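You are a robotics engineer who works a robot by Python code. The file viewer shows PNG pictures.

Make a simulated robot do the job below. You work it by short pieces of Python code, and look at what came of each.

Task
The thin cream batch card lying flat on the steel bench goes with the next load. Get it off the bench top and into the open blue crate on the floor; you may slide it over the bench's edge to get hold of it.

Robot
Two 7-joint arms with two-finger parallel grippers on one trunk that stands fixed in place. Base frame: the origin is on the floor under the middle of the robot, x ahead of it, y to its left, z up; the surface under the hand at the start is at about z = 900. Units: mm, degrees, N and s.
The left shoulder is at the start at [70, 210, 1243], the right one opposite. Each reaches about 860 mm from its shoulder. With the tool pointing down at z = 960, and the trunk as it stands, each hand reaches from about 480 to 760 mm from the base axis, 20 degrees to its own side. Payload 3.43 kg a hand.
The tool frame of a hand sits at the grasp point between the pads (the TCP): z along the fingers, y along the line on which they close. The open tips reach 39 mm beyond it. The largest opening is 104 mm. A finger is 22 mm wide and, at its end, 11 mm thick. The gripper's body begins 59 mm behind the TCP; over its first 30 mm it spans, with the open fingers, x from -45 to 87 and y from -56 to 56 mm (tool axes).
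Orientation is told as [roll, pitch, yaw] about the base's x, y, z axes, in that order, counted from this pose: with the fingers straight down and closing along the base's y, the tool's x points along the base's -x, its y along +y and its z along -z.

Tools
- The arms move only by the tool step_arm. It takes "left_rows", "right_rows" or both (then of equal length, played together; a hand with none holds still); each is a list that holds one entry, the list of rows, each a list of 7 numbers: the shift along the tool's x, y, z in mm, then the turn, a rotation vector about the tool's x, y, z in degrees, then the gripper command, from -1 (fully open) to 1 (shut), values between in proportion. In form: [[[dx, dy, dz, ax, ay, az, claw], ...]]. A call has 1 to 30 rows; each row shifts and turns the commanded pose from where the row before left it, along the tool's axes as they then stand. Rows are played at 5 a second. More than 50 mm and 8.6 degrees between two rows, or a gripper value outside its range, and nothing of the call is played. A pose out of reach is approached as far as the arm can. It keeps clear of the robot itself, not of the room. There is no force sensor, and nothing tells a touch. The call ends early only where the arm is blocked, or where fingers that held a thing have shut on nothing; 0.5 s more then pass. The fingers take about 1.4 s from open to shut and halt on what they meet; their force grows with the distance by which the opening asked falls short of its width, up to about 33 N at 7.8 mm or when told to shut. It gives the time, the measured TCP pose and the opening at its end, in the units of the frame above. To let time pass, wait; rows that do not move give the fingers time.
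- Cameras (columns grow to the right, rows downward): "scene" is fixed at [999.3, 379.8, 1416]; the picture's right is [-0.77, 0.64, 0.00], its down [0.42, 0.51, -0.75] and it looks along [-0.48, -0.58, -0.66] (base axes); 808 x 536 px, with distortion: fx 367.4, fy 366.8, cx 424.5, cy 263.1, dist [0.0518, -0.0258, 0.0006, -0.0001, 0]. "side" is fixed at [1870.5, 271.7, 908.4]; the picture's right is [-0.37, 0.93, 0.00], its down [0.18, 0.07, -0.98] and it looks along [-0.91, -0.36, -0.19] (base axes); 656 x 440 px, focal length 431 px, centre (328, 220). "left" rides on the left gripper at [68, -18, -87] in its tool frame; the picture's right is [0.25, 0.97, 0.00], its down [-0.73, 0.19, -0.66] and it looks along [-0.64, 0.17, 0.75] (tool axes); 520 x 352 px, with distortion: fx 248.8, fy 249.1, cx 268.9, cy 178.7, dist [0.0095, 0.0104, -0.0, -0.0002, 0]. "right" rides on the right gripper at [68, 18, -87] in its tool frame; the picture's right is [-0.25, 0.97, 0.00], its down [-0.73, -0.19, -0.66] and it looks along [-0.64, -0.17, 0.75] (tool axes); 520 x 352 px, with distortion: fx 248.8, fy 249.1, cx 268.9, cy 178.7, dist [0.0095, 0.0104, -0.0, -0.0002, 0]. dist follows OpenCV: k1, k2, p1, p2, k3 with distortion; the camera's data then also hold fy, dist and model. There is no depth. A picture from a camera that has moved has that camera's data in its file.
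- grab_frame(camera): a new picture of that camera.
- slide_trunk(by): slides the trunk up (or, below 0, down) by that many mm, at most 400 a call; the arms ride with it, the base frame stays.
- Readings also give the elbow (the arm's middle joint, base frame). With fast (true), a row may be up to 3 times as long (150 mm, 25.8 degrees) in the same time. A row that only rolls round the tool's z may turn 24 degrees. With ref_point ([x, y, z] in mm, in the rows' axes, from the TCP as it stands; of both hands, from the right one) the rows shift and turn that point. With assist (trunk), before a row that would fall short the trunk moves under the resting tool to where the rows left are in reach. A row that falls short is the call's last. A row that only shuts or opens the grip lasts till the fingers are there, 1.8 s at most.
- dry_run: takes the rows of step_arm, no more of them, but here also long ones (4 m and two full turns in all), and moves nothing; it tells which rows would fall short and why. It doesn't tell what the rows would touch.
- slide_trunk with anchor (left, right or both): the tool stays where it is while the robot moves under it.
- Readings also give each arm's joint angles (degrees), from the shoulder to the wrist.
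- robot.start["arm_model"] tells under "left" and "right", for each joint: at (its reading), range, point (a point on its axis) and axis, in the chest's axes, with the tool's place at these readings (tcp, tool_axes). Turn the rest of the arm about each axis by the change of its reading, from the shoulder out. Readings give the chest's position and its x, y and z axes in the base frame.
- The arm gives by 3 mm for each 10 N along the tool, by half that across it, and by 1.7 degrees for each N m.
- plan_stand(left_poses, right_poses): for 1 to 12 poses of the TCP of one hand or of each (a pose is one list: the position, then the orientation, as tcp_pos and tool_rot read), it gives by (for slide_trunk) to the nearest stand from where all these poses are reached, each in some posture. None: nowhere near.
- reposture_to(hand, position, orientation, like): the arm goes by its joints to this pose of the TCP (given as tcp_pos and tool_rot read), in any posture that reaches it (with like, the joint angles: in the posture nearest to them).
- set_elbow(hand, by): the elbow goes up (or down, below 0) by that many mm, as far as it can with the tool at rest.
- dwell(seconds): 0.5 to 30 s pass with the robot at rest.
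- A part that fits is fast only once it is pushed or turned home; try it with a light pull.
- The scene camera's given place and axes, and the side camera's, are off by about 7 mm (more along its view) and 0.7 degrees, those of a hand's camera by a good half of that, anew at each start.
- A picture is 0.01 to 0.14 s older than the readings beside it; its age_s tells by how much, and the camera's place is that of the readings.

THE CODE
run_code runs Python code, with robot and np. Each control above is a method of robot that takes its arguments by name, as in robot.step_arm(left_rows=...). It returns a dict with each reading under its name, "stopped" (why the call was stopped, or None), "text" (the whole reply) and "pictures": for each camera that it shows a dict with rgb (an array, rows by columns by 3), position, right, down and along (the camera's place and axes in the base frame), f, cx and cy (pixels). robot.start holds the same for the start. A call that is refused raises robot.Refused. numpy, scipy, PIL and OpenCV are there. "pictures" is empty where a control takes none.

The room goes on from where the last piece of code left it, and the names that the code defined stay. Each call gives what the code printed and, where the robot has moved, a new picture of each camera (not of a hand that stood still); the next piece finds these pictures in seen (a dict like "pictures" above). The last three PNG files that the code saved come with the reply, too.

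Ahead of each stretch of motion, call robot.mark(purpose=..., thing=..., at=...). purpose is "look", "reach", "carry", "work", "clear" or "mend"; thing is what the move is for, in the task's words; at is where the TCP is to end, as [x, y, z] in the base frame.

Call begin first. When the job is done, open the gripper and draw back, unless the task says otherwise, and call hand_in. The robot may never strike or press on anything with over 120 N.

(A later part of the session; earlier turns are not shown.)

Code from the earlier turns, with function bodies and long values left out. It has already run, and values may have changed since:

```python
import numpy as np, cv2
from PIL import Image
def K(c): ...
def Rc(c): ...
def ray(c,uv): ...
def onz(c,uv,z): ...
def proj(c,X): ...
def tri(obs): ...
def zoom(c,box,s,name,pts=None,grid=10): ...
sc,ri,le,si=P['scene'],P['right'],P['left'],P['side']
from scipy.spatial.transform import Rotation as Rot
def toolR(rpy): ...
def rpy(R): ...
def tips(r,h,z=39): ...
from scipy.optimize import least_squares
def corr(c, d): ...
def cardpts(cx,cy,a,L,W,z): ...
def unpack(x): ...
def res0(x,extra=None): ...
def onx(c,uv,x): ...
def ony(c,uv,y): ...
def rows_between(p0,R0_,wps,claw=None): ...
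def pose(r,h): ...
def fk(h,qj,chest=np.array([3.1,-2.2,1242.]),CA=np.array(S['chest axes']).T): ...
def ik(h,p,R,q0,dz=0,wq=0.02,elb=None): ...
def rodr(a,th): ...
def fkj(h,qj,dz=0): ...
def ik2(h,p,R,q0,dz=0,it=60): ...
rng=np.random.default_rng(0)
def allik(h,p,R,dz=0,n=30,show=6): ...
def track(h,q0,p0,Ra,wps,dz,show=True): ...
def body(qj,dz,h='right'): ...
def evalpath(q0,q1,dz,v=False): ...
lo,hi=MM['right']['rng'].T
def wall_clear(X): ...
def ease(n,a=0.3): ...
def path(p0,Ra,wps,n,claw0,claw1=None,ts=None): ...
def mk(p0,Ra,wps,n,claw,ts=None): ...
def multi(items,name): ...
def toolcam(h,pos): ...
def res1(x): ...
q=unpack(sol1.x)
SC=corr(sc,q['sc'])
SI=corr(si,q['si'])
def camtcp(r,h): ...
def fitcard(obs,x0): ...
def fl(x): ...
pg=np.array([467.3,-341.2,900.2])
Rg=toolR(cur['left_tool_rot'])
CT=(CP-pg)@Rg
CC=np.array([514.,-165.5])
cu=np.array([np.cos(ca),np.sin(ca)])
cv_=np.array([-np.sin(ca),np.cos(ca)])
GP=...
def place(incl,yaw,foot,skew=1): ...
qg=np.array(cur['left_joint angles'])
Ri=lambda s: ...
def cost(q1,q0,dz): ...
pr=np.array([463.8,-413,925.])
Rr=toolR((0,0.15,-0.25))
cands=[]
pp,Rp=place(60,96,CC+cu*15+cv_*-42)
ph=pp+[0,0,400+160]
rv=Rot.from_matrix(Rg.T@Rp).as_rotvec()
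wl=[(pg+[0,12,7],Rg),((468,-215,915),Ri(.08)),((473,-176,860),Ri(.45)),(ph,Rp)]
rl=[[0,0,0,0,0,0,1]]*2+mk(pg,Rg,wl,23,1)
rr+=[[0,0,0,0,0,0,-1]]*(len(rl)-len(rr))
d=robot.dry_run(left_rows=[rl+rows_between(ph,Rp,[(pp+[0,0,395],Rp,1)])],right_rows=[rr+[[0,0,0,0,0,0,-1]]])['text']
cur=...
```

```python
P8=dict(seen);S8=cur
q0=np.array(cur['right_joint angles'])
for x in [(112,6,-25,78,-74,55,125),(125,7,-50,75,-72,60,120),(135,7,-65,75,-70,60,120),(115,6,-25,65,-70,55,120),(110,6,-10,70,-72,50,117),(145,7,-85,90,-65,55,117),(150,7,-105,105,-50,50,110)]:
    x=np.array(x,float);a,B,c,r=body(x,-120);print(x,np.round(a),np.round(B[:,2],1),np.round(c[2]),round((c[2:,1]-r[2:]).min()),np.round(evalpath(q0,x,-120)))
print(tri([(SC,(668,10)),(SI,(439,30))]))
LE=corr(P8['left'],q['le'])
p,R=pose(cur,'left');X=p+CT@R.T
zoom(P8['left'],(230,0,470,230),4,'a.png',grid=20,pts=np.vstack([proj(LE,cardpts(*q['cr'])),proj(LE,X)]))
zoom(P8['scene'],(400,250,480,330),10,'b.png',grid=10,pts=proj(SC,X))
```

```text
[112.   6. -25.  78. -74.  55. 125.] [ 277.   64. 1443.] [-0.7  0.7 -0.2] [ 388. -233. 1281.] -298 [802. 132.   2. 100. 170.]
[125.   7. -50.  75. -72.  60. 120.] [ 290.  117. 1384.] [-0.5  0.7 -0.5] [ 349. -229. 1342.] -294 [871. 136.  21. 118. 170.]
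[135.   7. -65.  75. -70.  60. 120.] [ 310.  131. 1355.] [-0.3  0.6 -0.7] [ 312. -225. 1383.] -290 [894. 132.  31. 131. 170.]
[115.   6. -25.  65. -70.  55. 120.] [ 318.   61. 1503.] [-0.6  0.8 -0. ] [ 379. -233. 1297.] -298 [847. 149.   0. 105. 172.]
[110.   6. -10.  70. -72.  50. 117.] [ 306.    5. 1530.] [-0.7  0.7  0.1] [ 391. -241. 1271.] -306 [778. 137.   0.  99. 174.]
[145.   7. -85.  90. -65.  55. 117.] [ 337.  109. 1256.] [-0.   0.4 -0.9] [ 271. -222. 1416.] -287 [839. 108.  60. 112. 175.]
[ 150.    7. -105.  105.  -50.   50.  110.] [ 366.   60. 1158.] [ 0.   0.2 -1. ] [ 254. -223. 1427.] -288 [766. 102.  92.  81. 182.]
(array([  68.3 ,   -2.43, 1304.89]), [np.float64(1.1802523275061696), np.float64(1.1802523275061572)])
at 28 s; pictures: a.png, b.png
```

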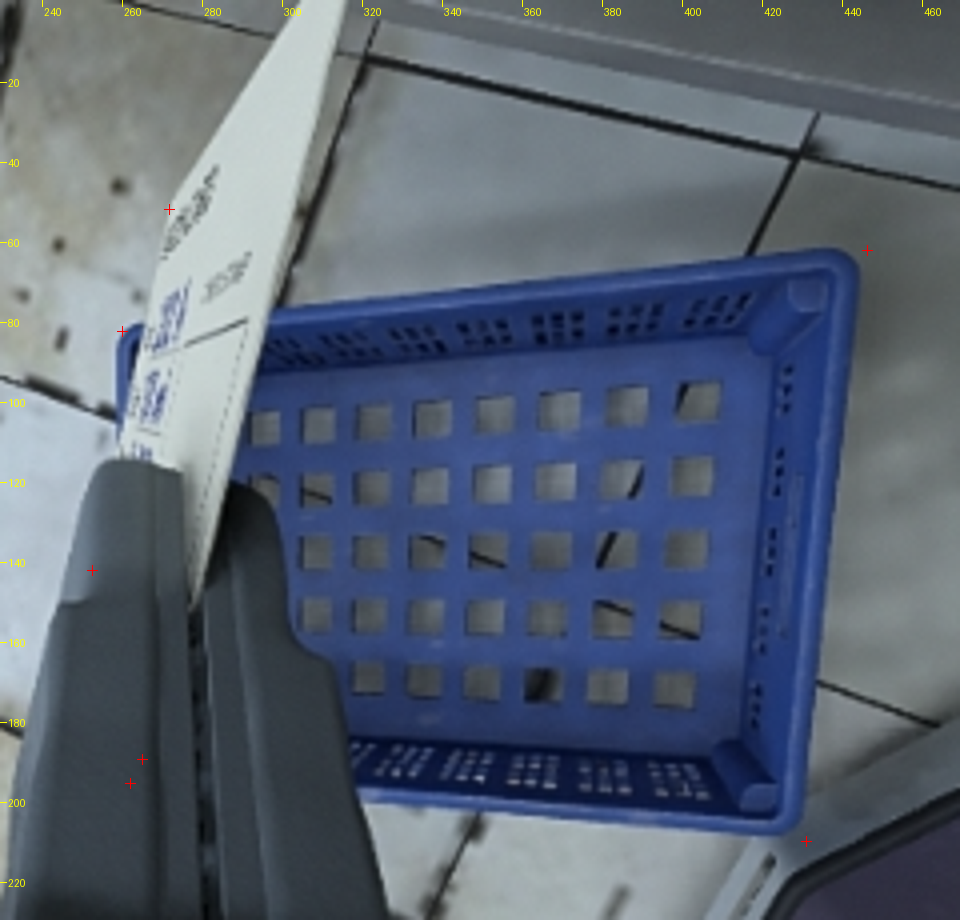

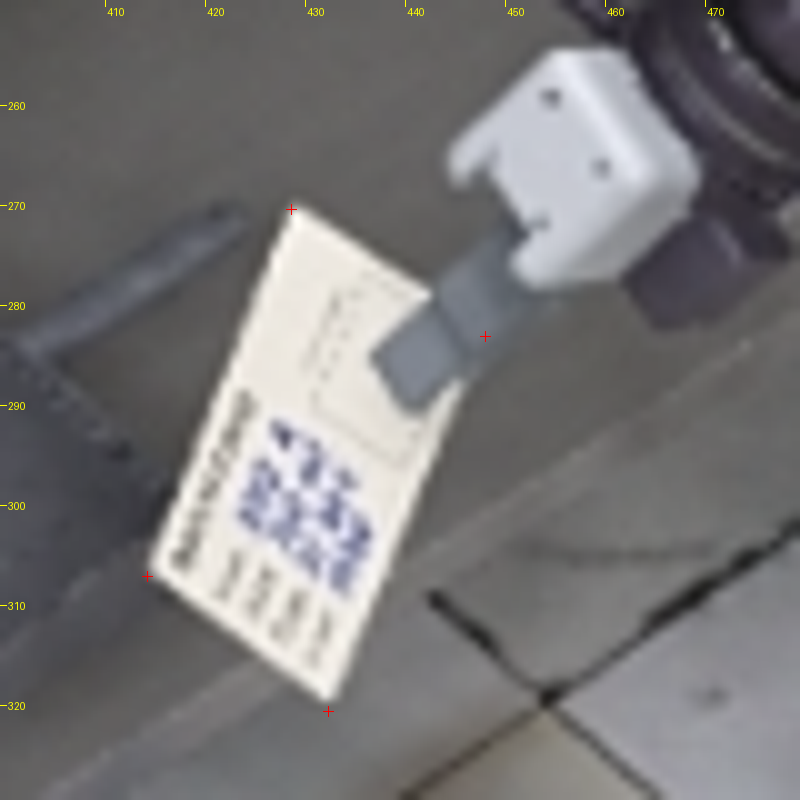

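```python
q1=np.array([112,6,-20,72,-72,55,118.]);print(np.round(evalpath(q0,q1,-120)))
a,B,c,r=body(q1,-120);print(a,rpy(B))
robot.mark(purpose='clear',thing='steel bench',at=[float(v) for v in a])
try:
    cur=robot.reposture_to(hand='right',position=[float(v) for v in a],orientation=[float(v) for v in rpy(B)],like=[float(v) for v in q1]);print(cur['text'])
    a,B,c,r=body(np.array(cur['right_joint angles']),-120);print(np.round(c),np.round(c[:,1]-r))
except robot.Refused as e: print('refused',e)
```

```text
[800. 137.   0. 101. 173.]
[ 291.57   42.56 1489.59] [ 83.01 -65.86  49.51]
clock: 35.5
left_tcp_pos: [480.1, -175.8, 678.3]
left_tool_rot: [-32.4, 21.7, 82.8]
left_opening: 0.9
left_joint angles: [20.1, -6.8, -54.0, 85.7, 0.4, -66.3, 146.3]
left_elbow: [209.1, 144.0, 799.8]
right_tcp_pos: [291.7, 44.1, 1488.8]
right_tool_rot: [83.4, -65.7, 49.4]
right_opening: 104.1
right_joint angles: [135.9, 18.3, -103.6, 72.7, 72.8, 53.5, -154.3]
right_elbow: [316.1, -294.2, 1363.7]
trunk travel left (down, up): [-617.0, 323.0]
chest position: [4.8, -1.6, 1121.6]
chest axes: [[1.0, 0.0, -0.0033], [0.0, 1.0, 0.0009], [0.0033, -0.0009, 1.0]]
[[ 140. -242. 1195.]
 [ 227. -268. 1281.]
 [ 315. -293. 1366.]
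 [ 386. -213. 1404.]
 [ 456. -134. 1442.]
 [ 422. -100. 1501.]
 [ 384.  -60. 1498.]
 [ 347.  -21. 1495.]
 [ 315.  -55. 1434.]
 [ 234.   59. 1501.]
 [ 275.   96. 1476.]] [-302. -318. -358. -268. -189. -155. -105.  -96.  -90.   41.   78.]
at 36 s; pictures: scene, right, side
```

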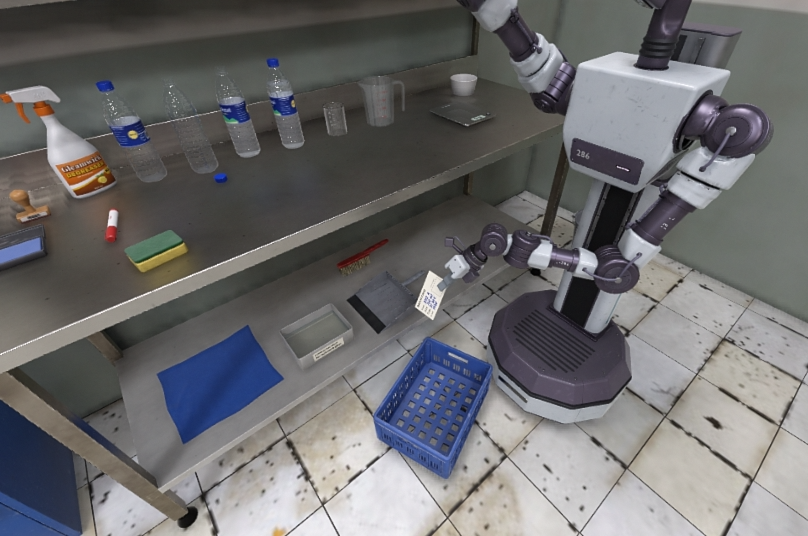

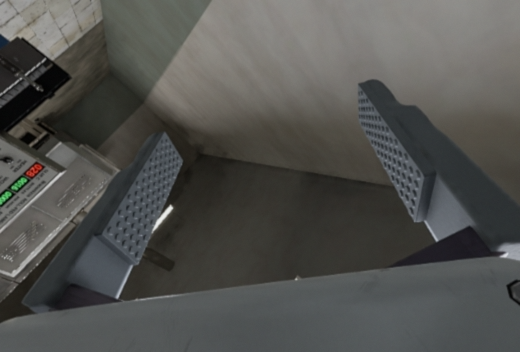

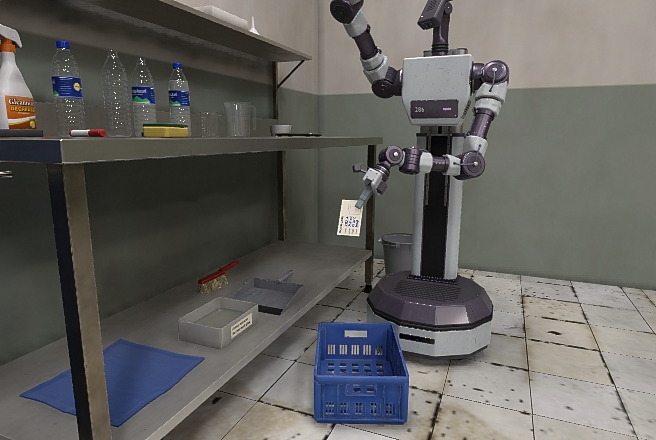

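```python
zoom(seen['side'],(310,0,420,110),8,'a.png',grid=10,pts=proj(SI,c[:3]))
for uv,x in [((330.5,8),316),((335,19),316),((346,32),270),((357,50),200),((361,64),150),((372,88),70)]: print(onx(SI,uv,x))
```

```text
[ 316.   -355.43 1356.95]
[ 316.   -337.69 1318.25]
[ 270.   -311.54 1281.48]
[ 200.   -290.98 1228.98]
[ 150.   -290.05 1184.68]
[  70.   -266.07 1099.6 ]
at 36 s; pictures: a.png
```

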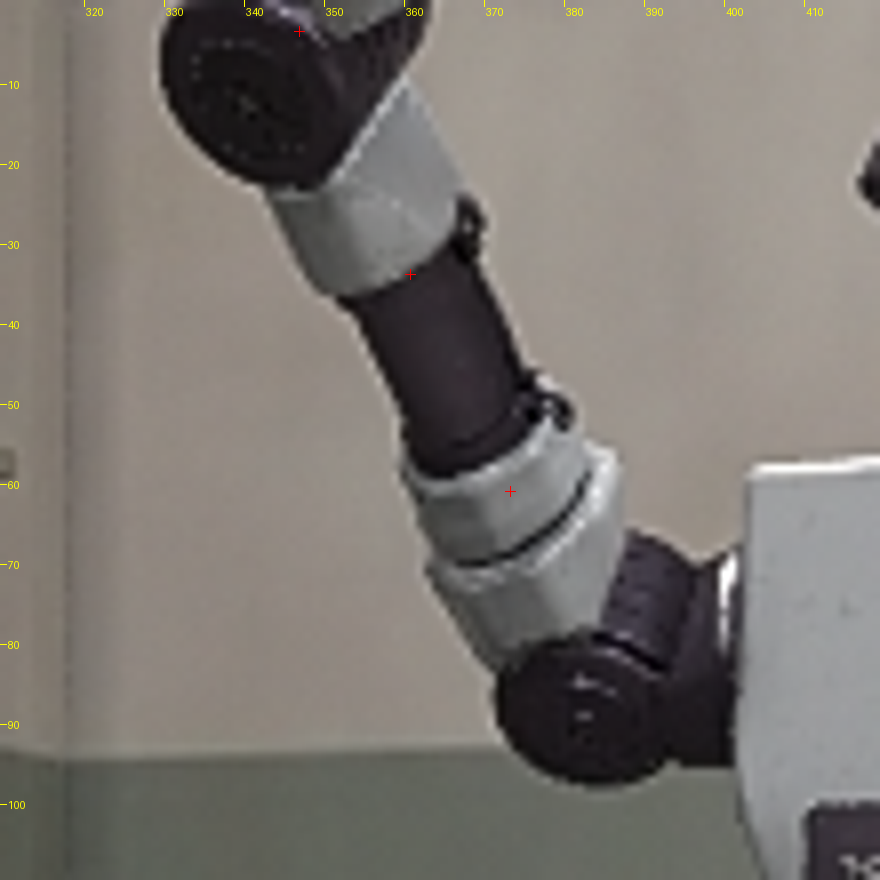

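```python
robot.mark(purpose='carry',thing='batch card',at=[float(v) for v in pp])
cur=robot.slide_trunk(by=-400);print(cur['text'])
c=robot.grab_frame(camera='left')['pictures']['left'];LE9=corr(c,q['le'])
zoom(c,(200,0,520,280),3,'a.png',grid=20,pts=proj(LE9,cardpts(*q['cr'])))
```

```text
clock: 41.2
left_tcp_pos: [478.4, -176.2, 279.4]
left_tool_rot: [-32.4, 21.7, 82.8]
left_opening: 0.9
left_joint angles: [20.2, -6.7, -54.0, 85.5, 0.0, -66.2, 146.7]
left_elbow: [208.1, 142.7, 399.9]
right_tcp_pos: [290.1, 43.1, 1090.6]
right_tool_rot: [83.3, -65.8, 49.4]
right_opening: 104.1
right_joint angles: [135.9, 18.2, -103.8, 72.4, 73.2, 53.5, -154.1]
right_elbow: [317.5, -291.7, 965.2]
trunk travel left (down, up): [-217.0, 723.0]
chest position: [2.7, -0.6, 722.9]
chest axes: [[1.0, 0.0, -0.0033], [0.0, 1.0, 0.0009], [0.0033, -0.0009, 1.0]]
at 41 s; pictures: scene, right, left, side, a.png
```

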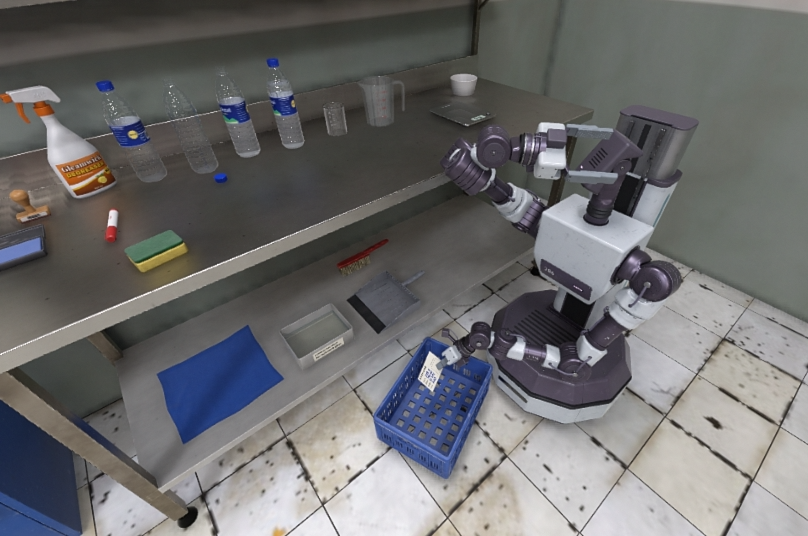

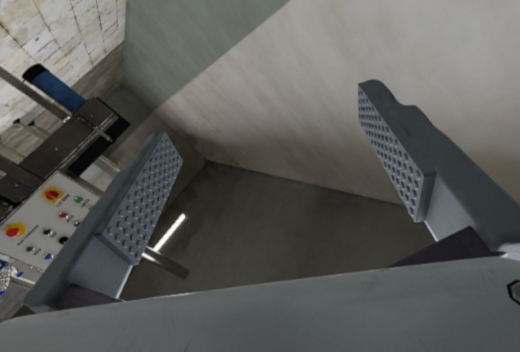

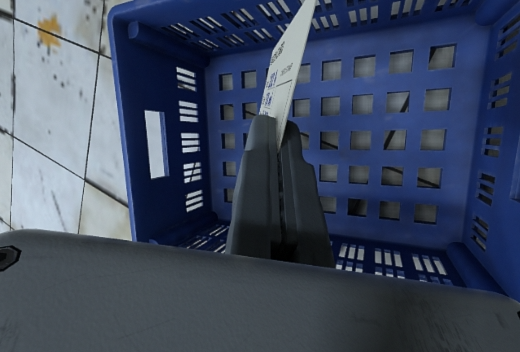

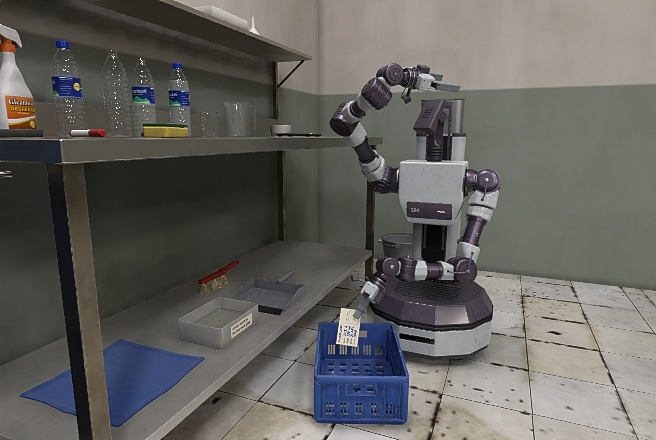

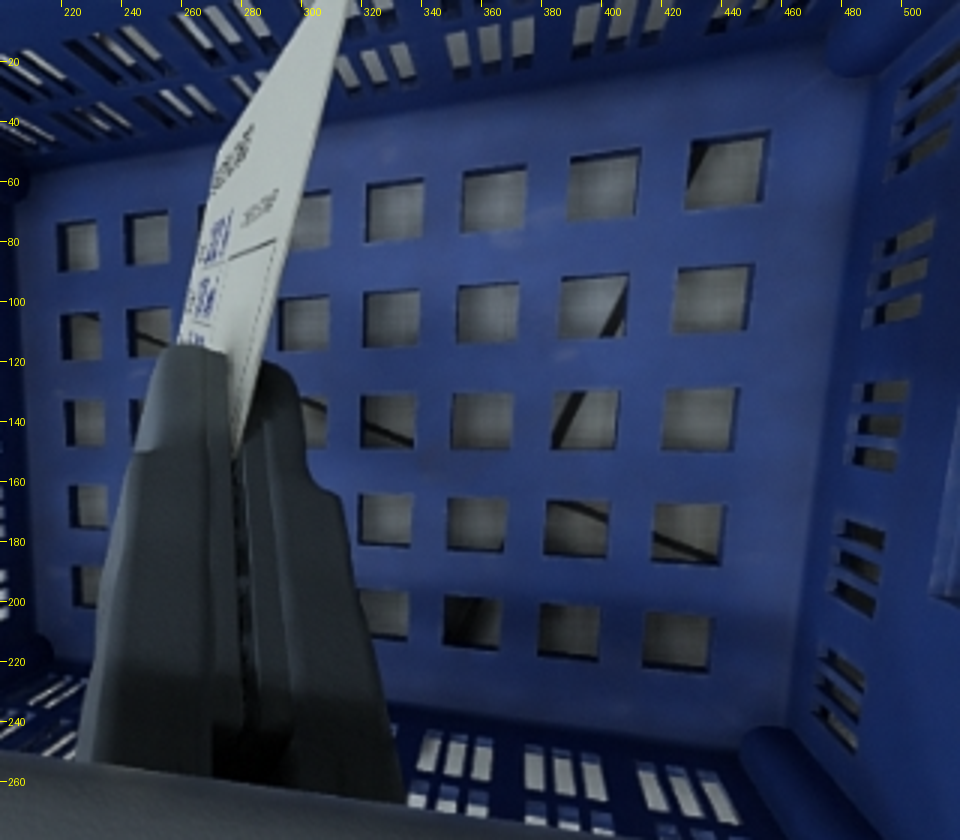

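```python
for a,b in [((410,94),(456.5,43)),((398,105),(427.5,70)),((403,177),(435.7,224)),((393,167.3),(415,203.7)),((318,100),(322,61.5)),((327.5,109),(340.3,78.3))]:
    X,e=tri([(LE,a),(LE9,b)]);print(X,np.round(e,1),(X[:2]-CC)@cu,(X[:2]-CC)@cv_)
print(tri([(SC,(431,371)),(LE9,(441.5,56.5))]),tri([(SC,(472,391)),(LE9,(425.5,213.5))]))
for uv in[(485,60),(468,180),(400,29),(400,240),(206,100),(210,190)]:
    X=onz(LE9,uv,12);print(uv,(X[:2]-CC)@cu,(X[:2]-CC)@cv_)
p,R=pose(cur,'left');p=np.array([479.5,-176,279.])
X=pp+CT@Rp.T;print(X,(X[:,:2]-CC)@cu,(X[:,:2]-CC)@cv_)
rl=mk(p,R,[(pp+[0,0,2],Rp)],10,1)
print(robot.dry_run(left_rows=[rl])['text'])
qq=track('left',cur['left_joint angles'],p,R,[(pp,Rp)],-520);a,B,c,r=body(qq,-520,'left');print(np.round(c),[round(wall_clear(c[[i]])-r[i]) for i in range(7)])
```

```text
[ 407.12 -333.99   -7.3 ] [0.6 0.6] -160.67915001449677 -118.29713063581943
[ 422.05 -300.41  -13.38] [0.5 0.5] -134.59776264163358 -92.4131904908285
[ 330.98 -125.92   14.06] [1.3 1.3] -156.22854240224558 103.21841232200757
[ 366.01 -141.9    27.47] [1. 1.] -129.3742613030239 75.63371600970534
[ 582.64 -254.92   47.06] [41.8 41.8] 31.561971501580572 -108.21499497141387
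[ 507.69 -220.86  261.24] [38. 38.] -25.95080155627973 -49.30991453951283
(array([ 415.55, -310.14,   11.73]), [np.float64(0.9904699296931038), np.float64(0.9904699296931119)]) (array([ 345.02, -130.71,    7.7 ]), [np.float64(0.9220517839728448), np.float64(0.9220517839728409)])
(485, 60) -184.77396232216202 -90.4500957791101
(468, 180) -183.53485835887486 45.22996063930069
(400, 29) -98.28352336816026 -137.72552755070961
(400, 240) -116.48479671484806 132.66863787539822
(206, 100) 194.59778503776187 -74.30534503612046
(210, 190) 195.99951104108564 84.25210981897649
[[ 547.25 -237.24   16.54]
 [ 483.78 -243.22  127.53]
 [ 475.67 -167.15  126.99]
 [ 539.15 -161.17   16.  ]] [  4.99 -56.34 -36.32  25.01] [-78.92 -61.48  12.35  -5.08]
max step 20.0 mm 0.0 deg
every row is in reach
[ 481.28 -176.28  119.44] [ 22. -13. -58.  45.   4. -32. 148.] e0.3 [213. 104. 414.]
[[ 108.  186.  626.]
 [ 161.  145.  520.]
 [ 213.  104.  414.]
 [ 275.   28.  358.]
 [ 336.  -48.  303.]
 [ 383. -102.  276.]
 [ 410. -122.  233.]
 [ 437. -143.  190.]
 [ 413. -214.  209.]
 [ 478. -196.   69.]
 [ 529. -190.   99.]] [504, 393, 259, 169, 83, 57, 40]
at 41 s; pictures: scene, side
```

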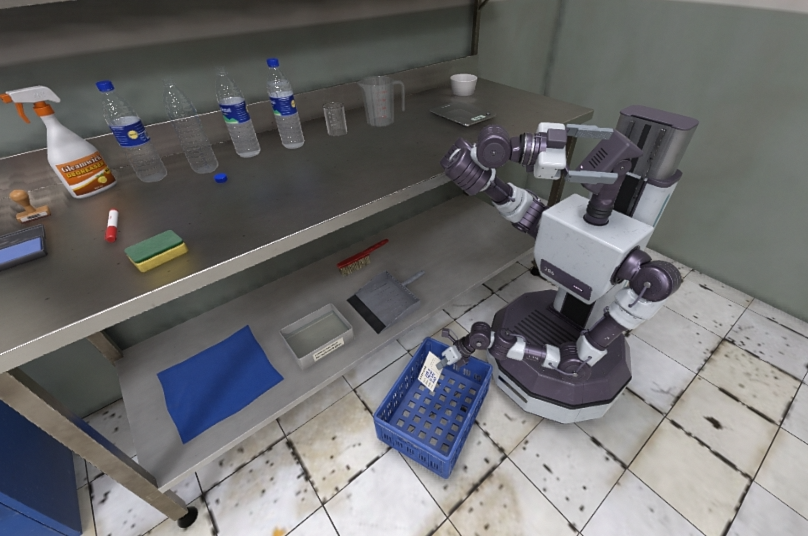

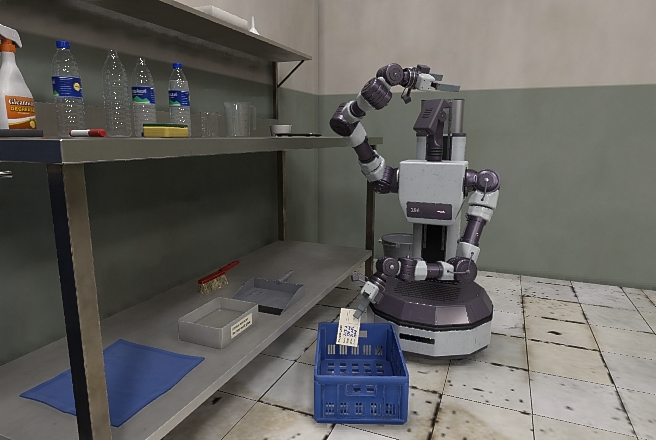

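```python
rl=mk(p,R,[(pp+[0,0,-1],Rp)],11,1)
robot.mark(purpose='carry',thing='batch card',at=[float(v) for v in pp])
cur=robot.step_arm(left_rows=[rl]);print(cur['text'])
c=robot.grab_frame(camera='left')['pictures']['left'];LE10=corr(c,q['le'])
zoom(c,(0,0,520,352),2,'a.png',grid=20)
c=robot.grab_frame(camera='scene')['pictures']['scene'];zoom(c,(360,310,530,490),5,'b.png')
```

```text
max step 18.6 mm 0.0 deg
clock: 44.5
left_tcp_pos: [481.1, -175.6, 118.9]
left_tool_rot: [-32.6, 21.2, 82.9]
left_opening: 0.9
left_joint angles: [29.3, -9.5, -76.2, 46.0, 0.0, -33.4, 170.8]
left_elbow: [242.8, 120.3, 424.9]
right_tcp_pos: [290.2, 42.9, 1090.2]
right_tool_rot: [83.3, -65.8, 49.4]
right_opening: 104.1
right_joint angles: [135.9, 18.2, -103.9, 72.5, 73.2, 53.5, -154.1]
right_elbow: [314.0, -291.5, 965.0]
left joints allow a turn about the tool's z of: [150.0, 0.0]
trunk travel left (down, up): [-217.0, 723.0]
chest position: [2.8, -0.7, 722.8]
chest axes: [[1.0, 0.0, -0.0034], [0.0, 1.0, 0.0009], [0.0034, -0.0009, 1.0]]
at 44 s; pictures: scene, left, side, a.png, b.png
```

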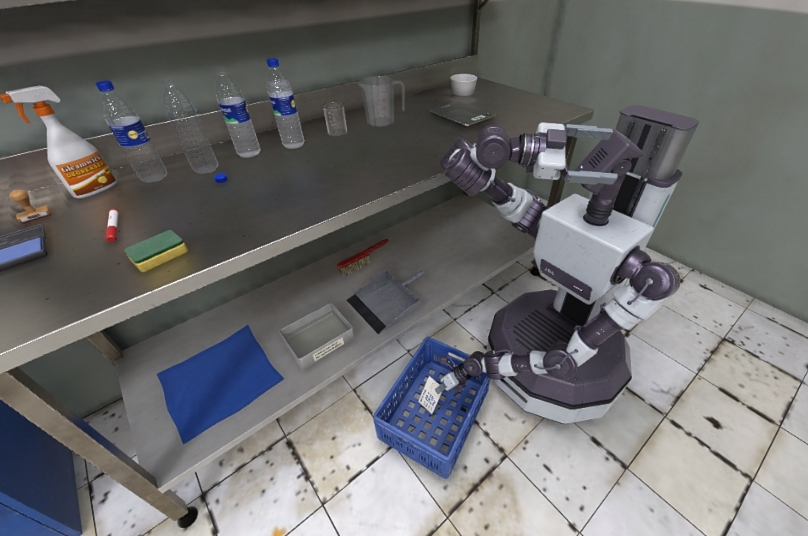

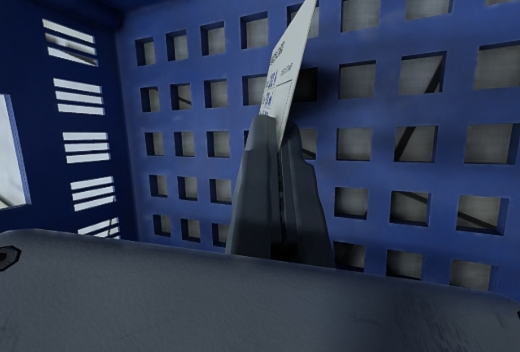

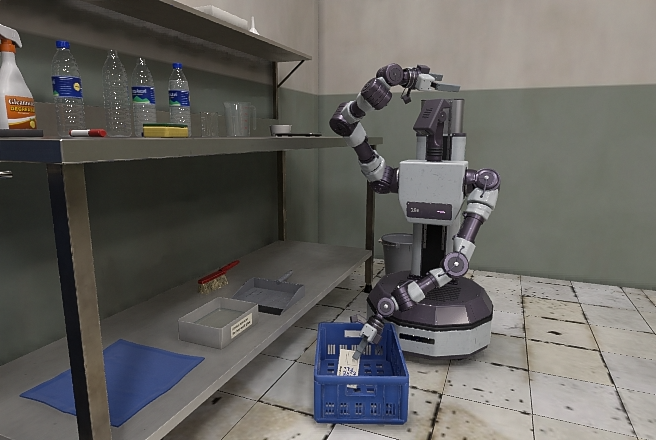

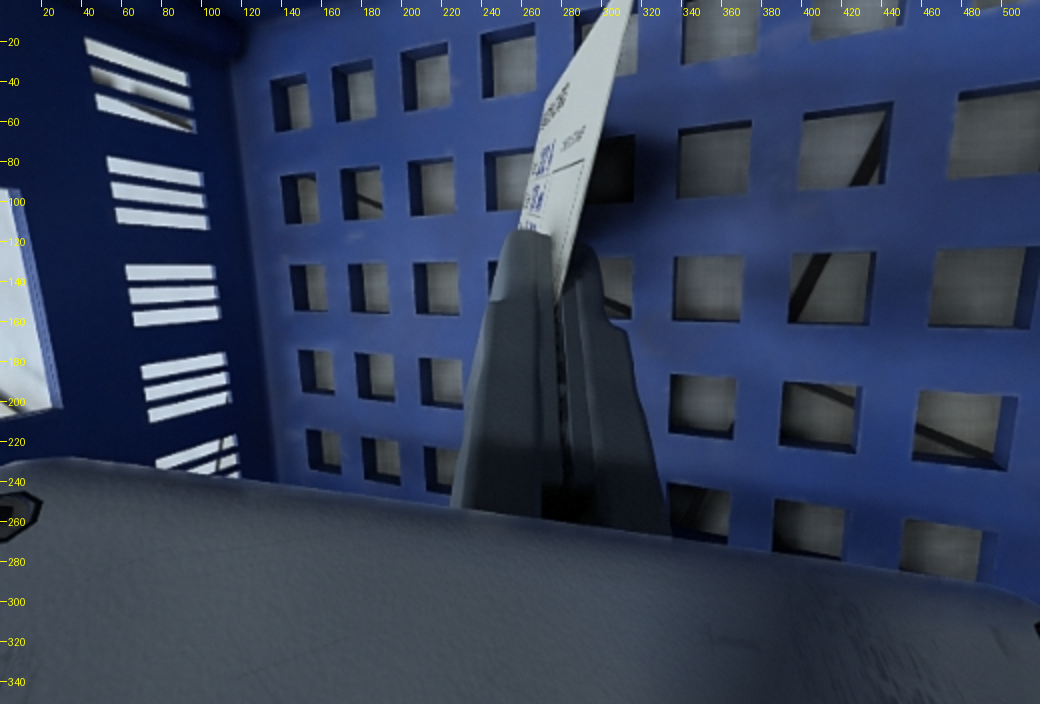

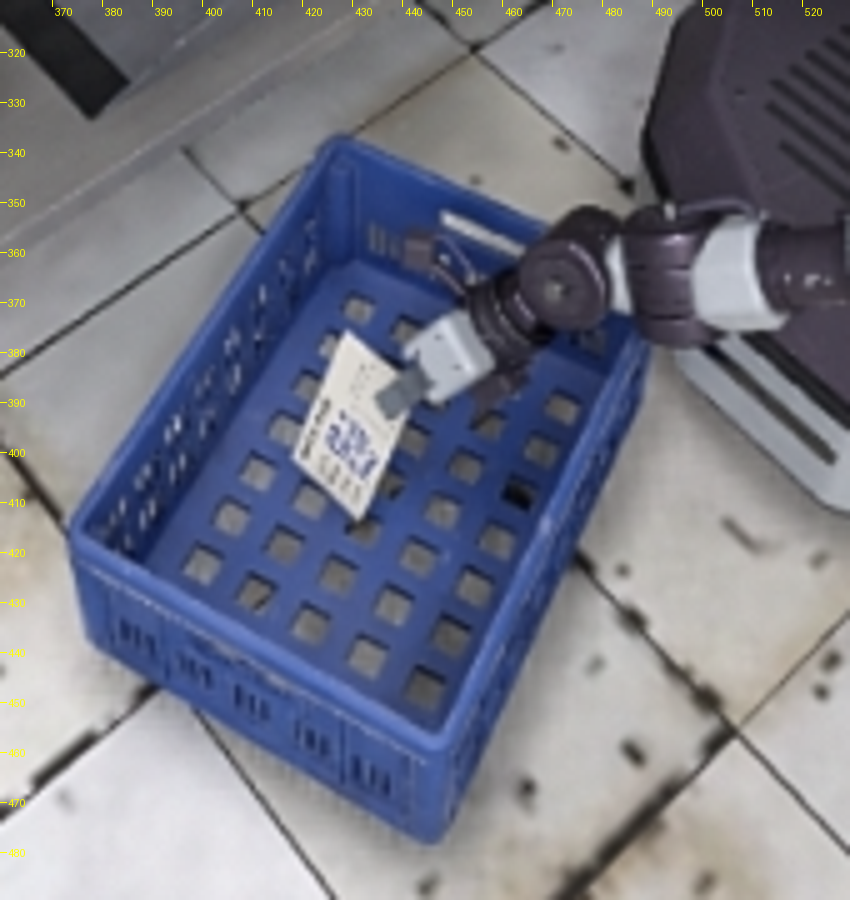

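```python
p,R=pose(cur,'left')
GO=np.vstack([GP,[[x,y,z] for x in(-11,11) for y in(-72,72) for z in(-55,0,39)]])
wl=[(p-R[:,2]*55,R),((448,-150,320),R)]
print(min(wall_clear(a+GO@B.T) for a,B,_ in path(p,R,wl,12,-1)))
rl=[[0,0,0,0,0,0,0.4]]+mk(p,R,wl,12,-1)
d=robot.dry_run(left_rows=[rl])['text'];print(d)
if d.startswith('every'):
    robot.mark(purpose='clear',thing='batch card',at=[448,-150,320])
    cur=robot.step_arm(left_rows=[rl]);print(cur['text'])
    c=robot.grab_frame(camera='scene')['pictures']['scene'];zoom(c,(360,310,530,490),5,'b.png')
    Image.fromarray(np.clip(np.abs(c['rgb'].astype(int)-sc['rgb'].astype(int))*4,0,255).astype(np.uint8)).save('a.png')
```

```text
25.082952019726672
max step 23.7 mm 0.0 deg
every row is in reach
clock: 48.6
left_tcp_pos: [448.5, -149.7, 319.4]
left_tool_rot: [-32.4, 21.3, 82.9]
left_opening: 104.1
left_joint angles: [17.7, -2.8, -54.8, 100.1, 1.0, -76.5, 146.1]
left_elbow: [192.7, 165.7, 392.6]
right_tcp_pos: [290.2, 43.1, 1090.1]
right_tool_rot: [83.3, -65.8, 49.4]
right_opening: 104.1
right_joint angles: [135.8, 18.2, -103.9, 72.6, 73.2, 53.5, -154.2]
right_elbow: [317.8, -292.9, 964.7]
left joints allow a turn about the tool's z of: [360.0, -40.0]
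trunk travel left (down, up): [-217.0, 723.0]
chest position: [2.6, -0.5, 723.1]
chest axes: [[1.0, 0.0, -0.0032], [0.0, 1.0, 0.0008], [0.0032, -0.0008, 1.0]]
at 49 s; pictures: scene, left, side, b.png, a.png
```

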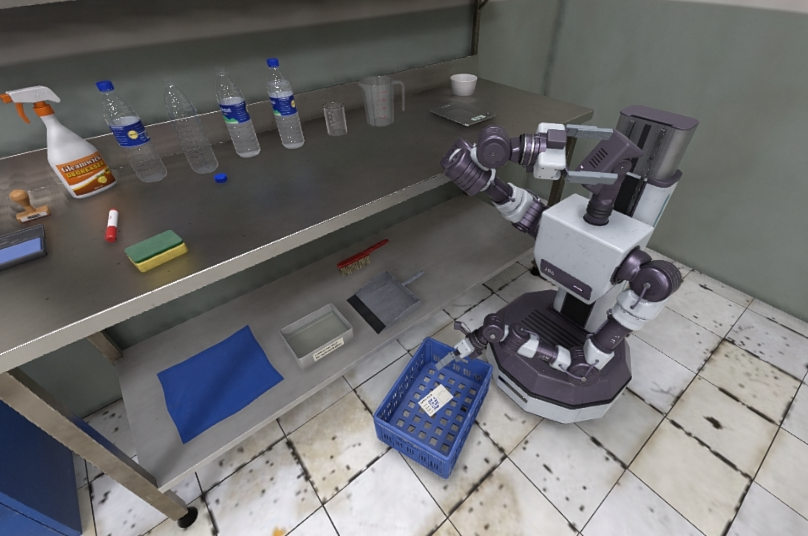

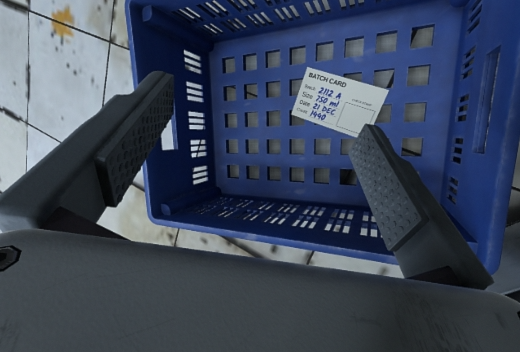

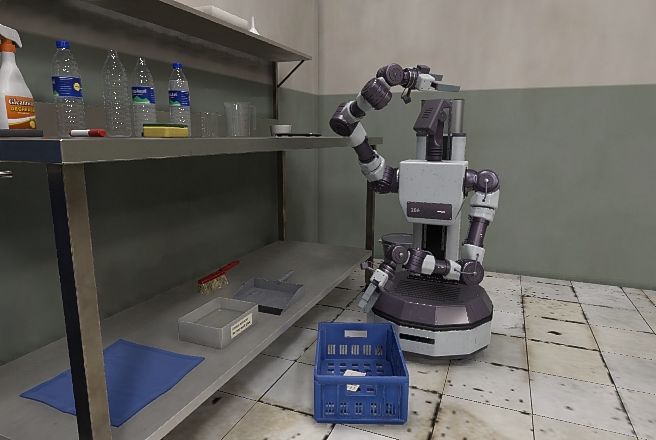

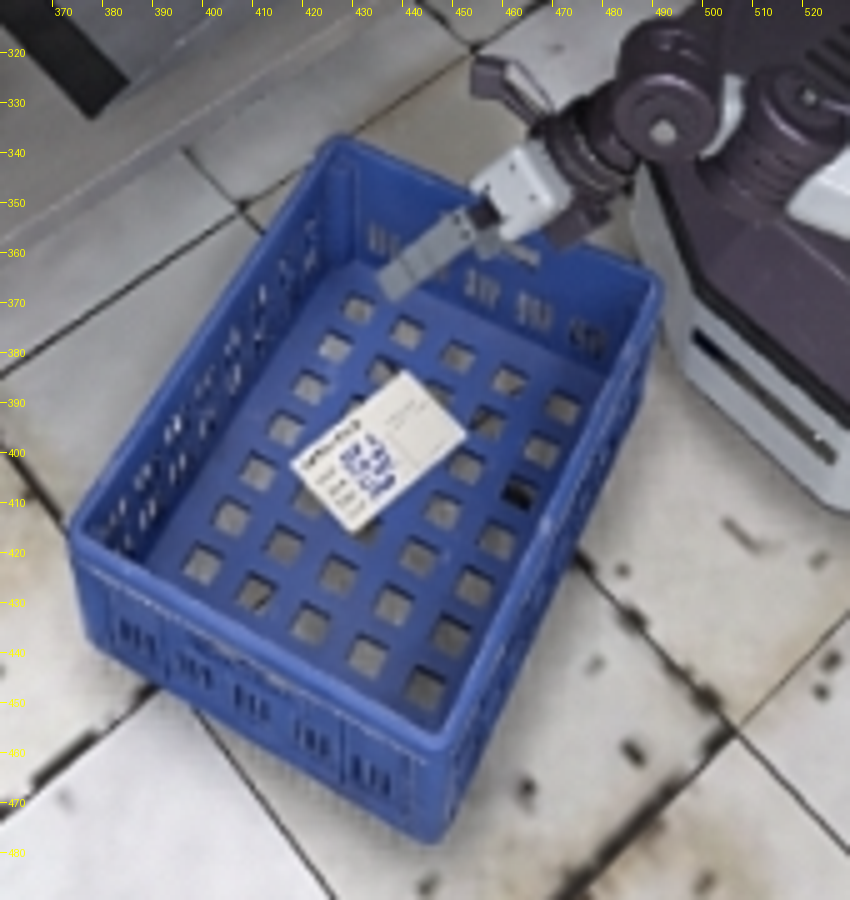

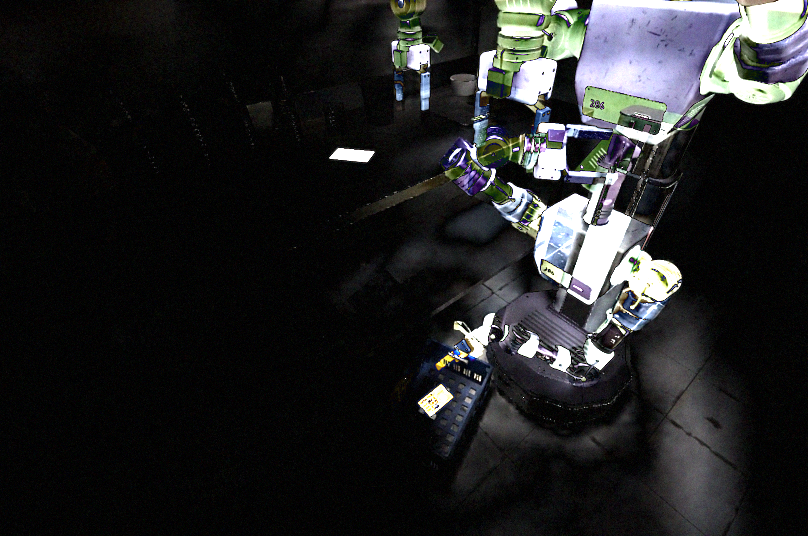

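Request:
hand_in()

```text
Handed in.
```

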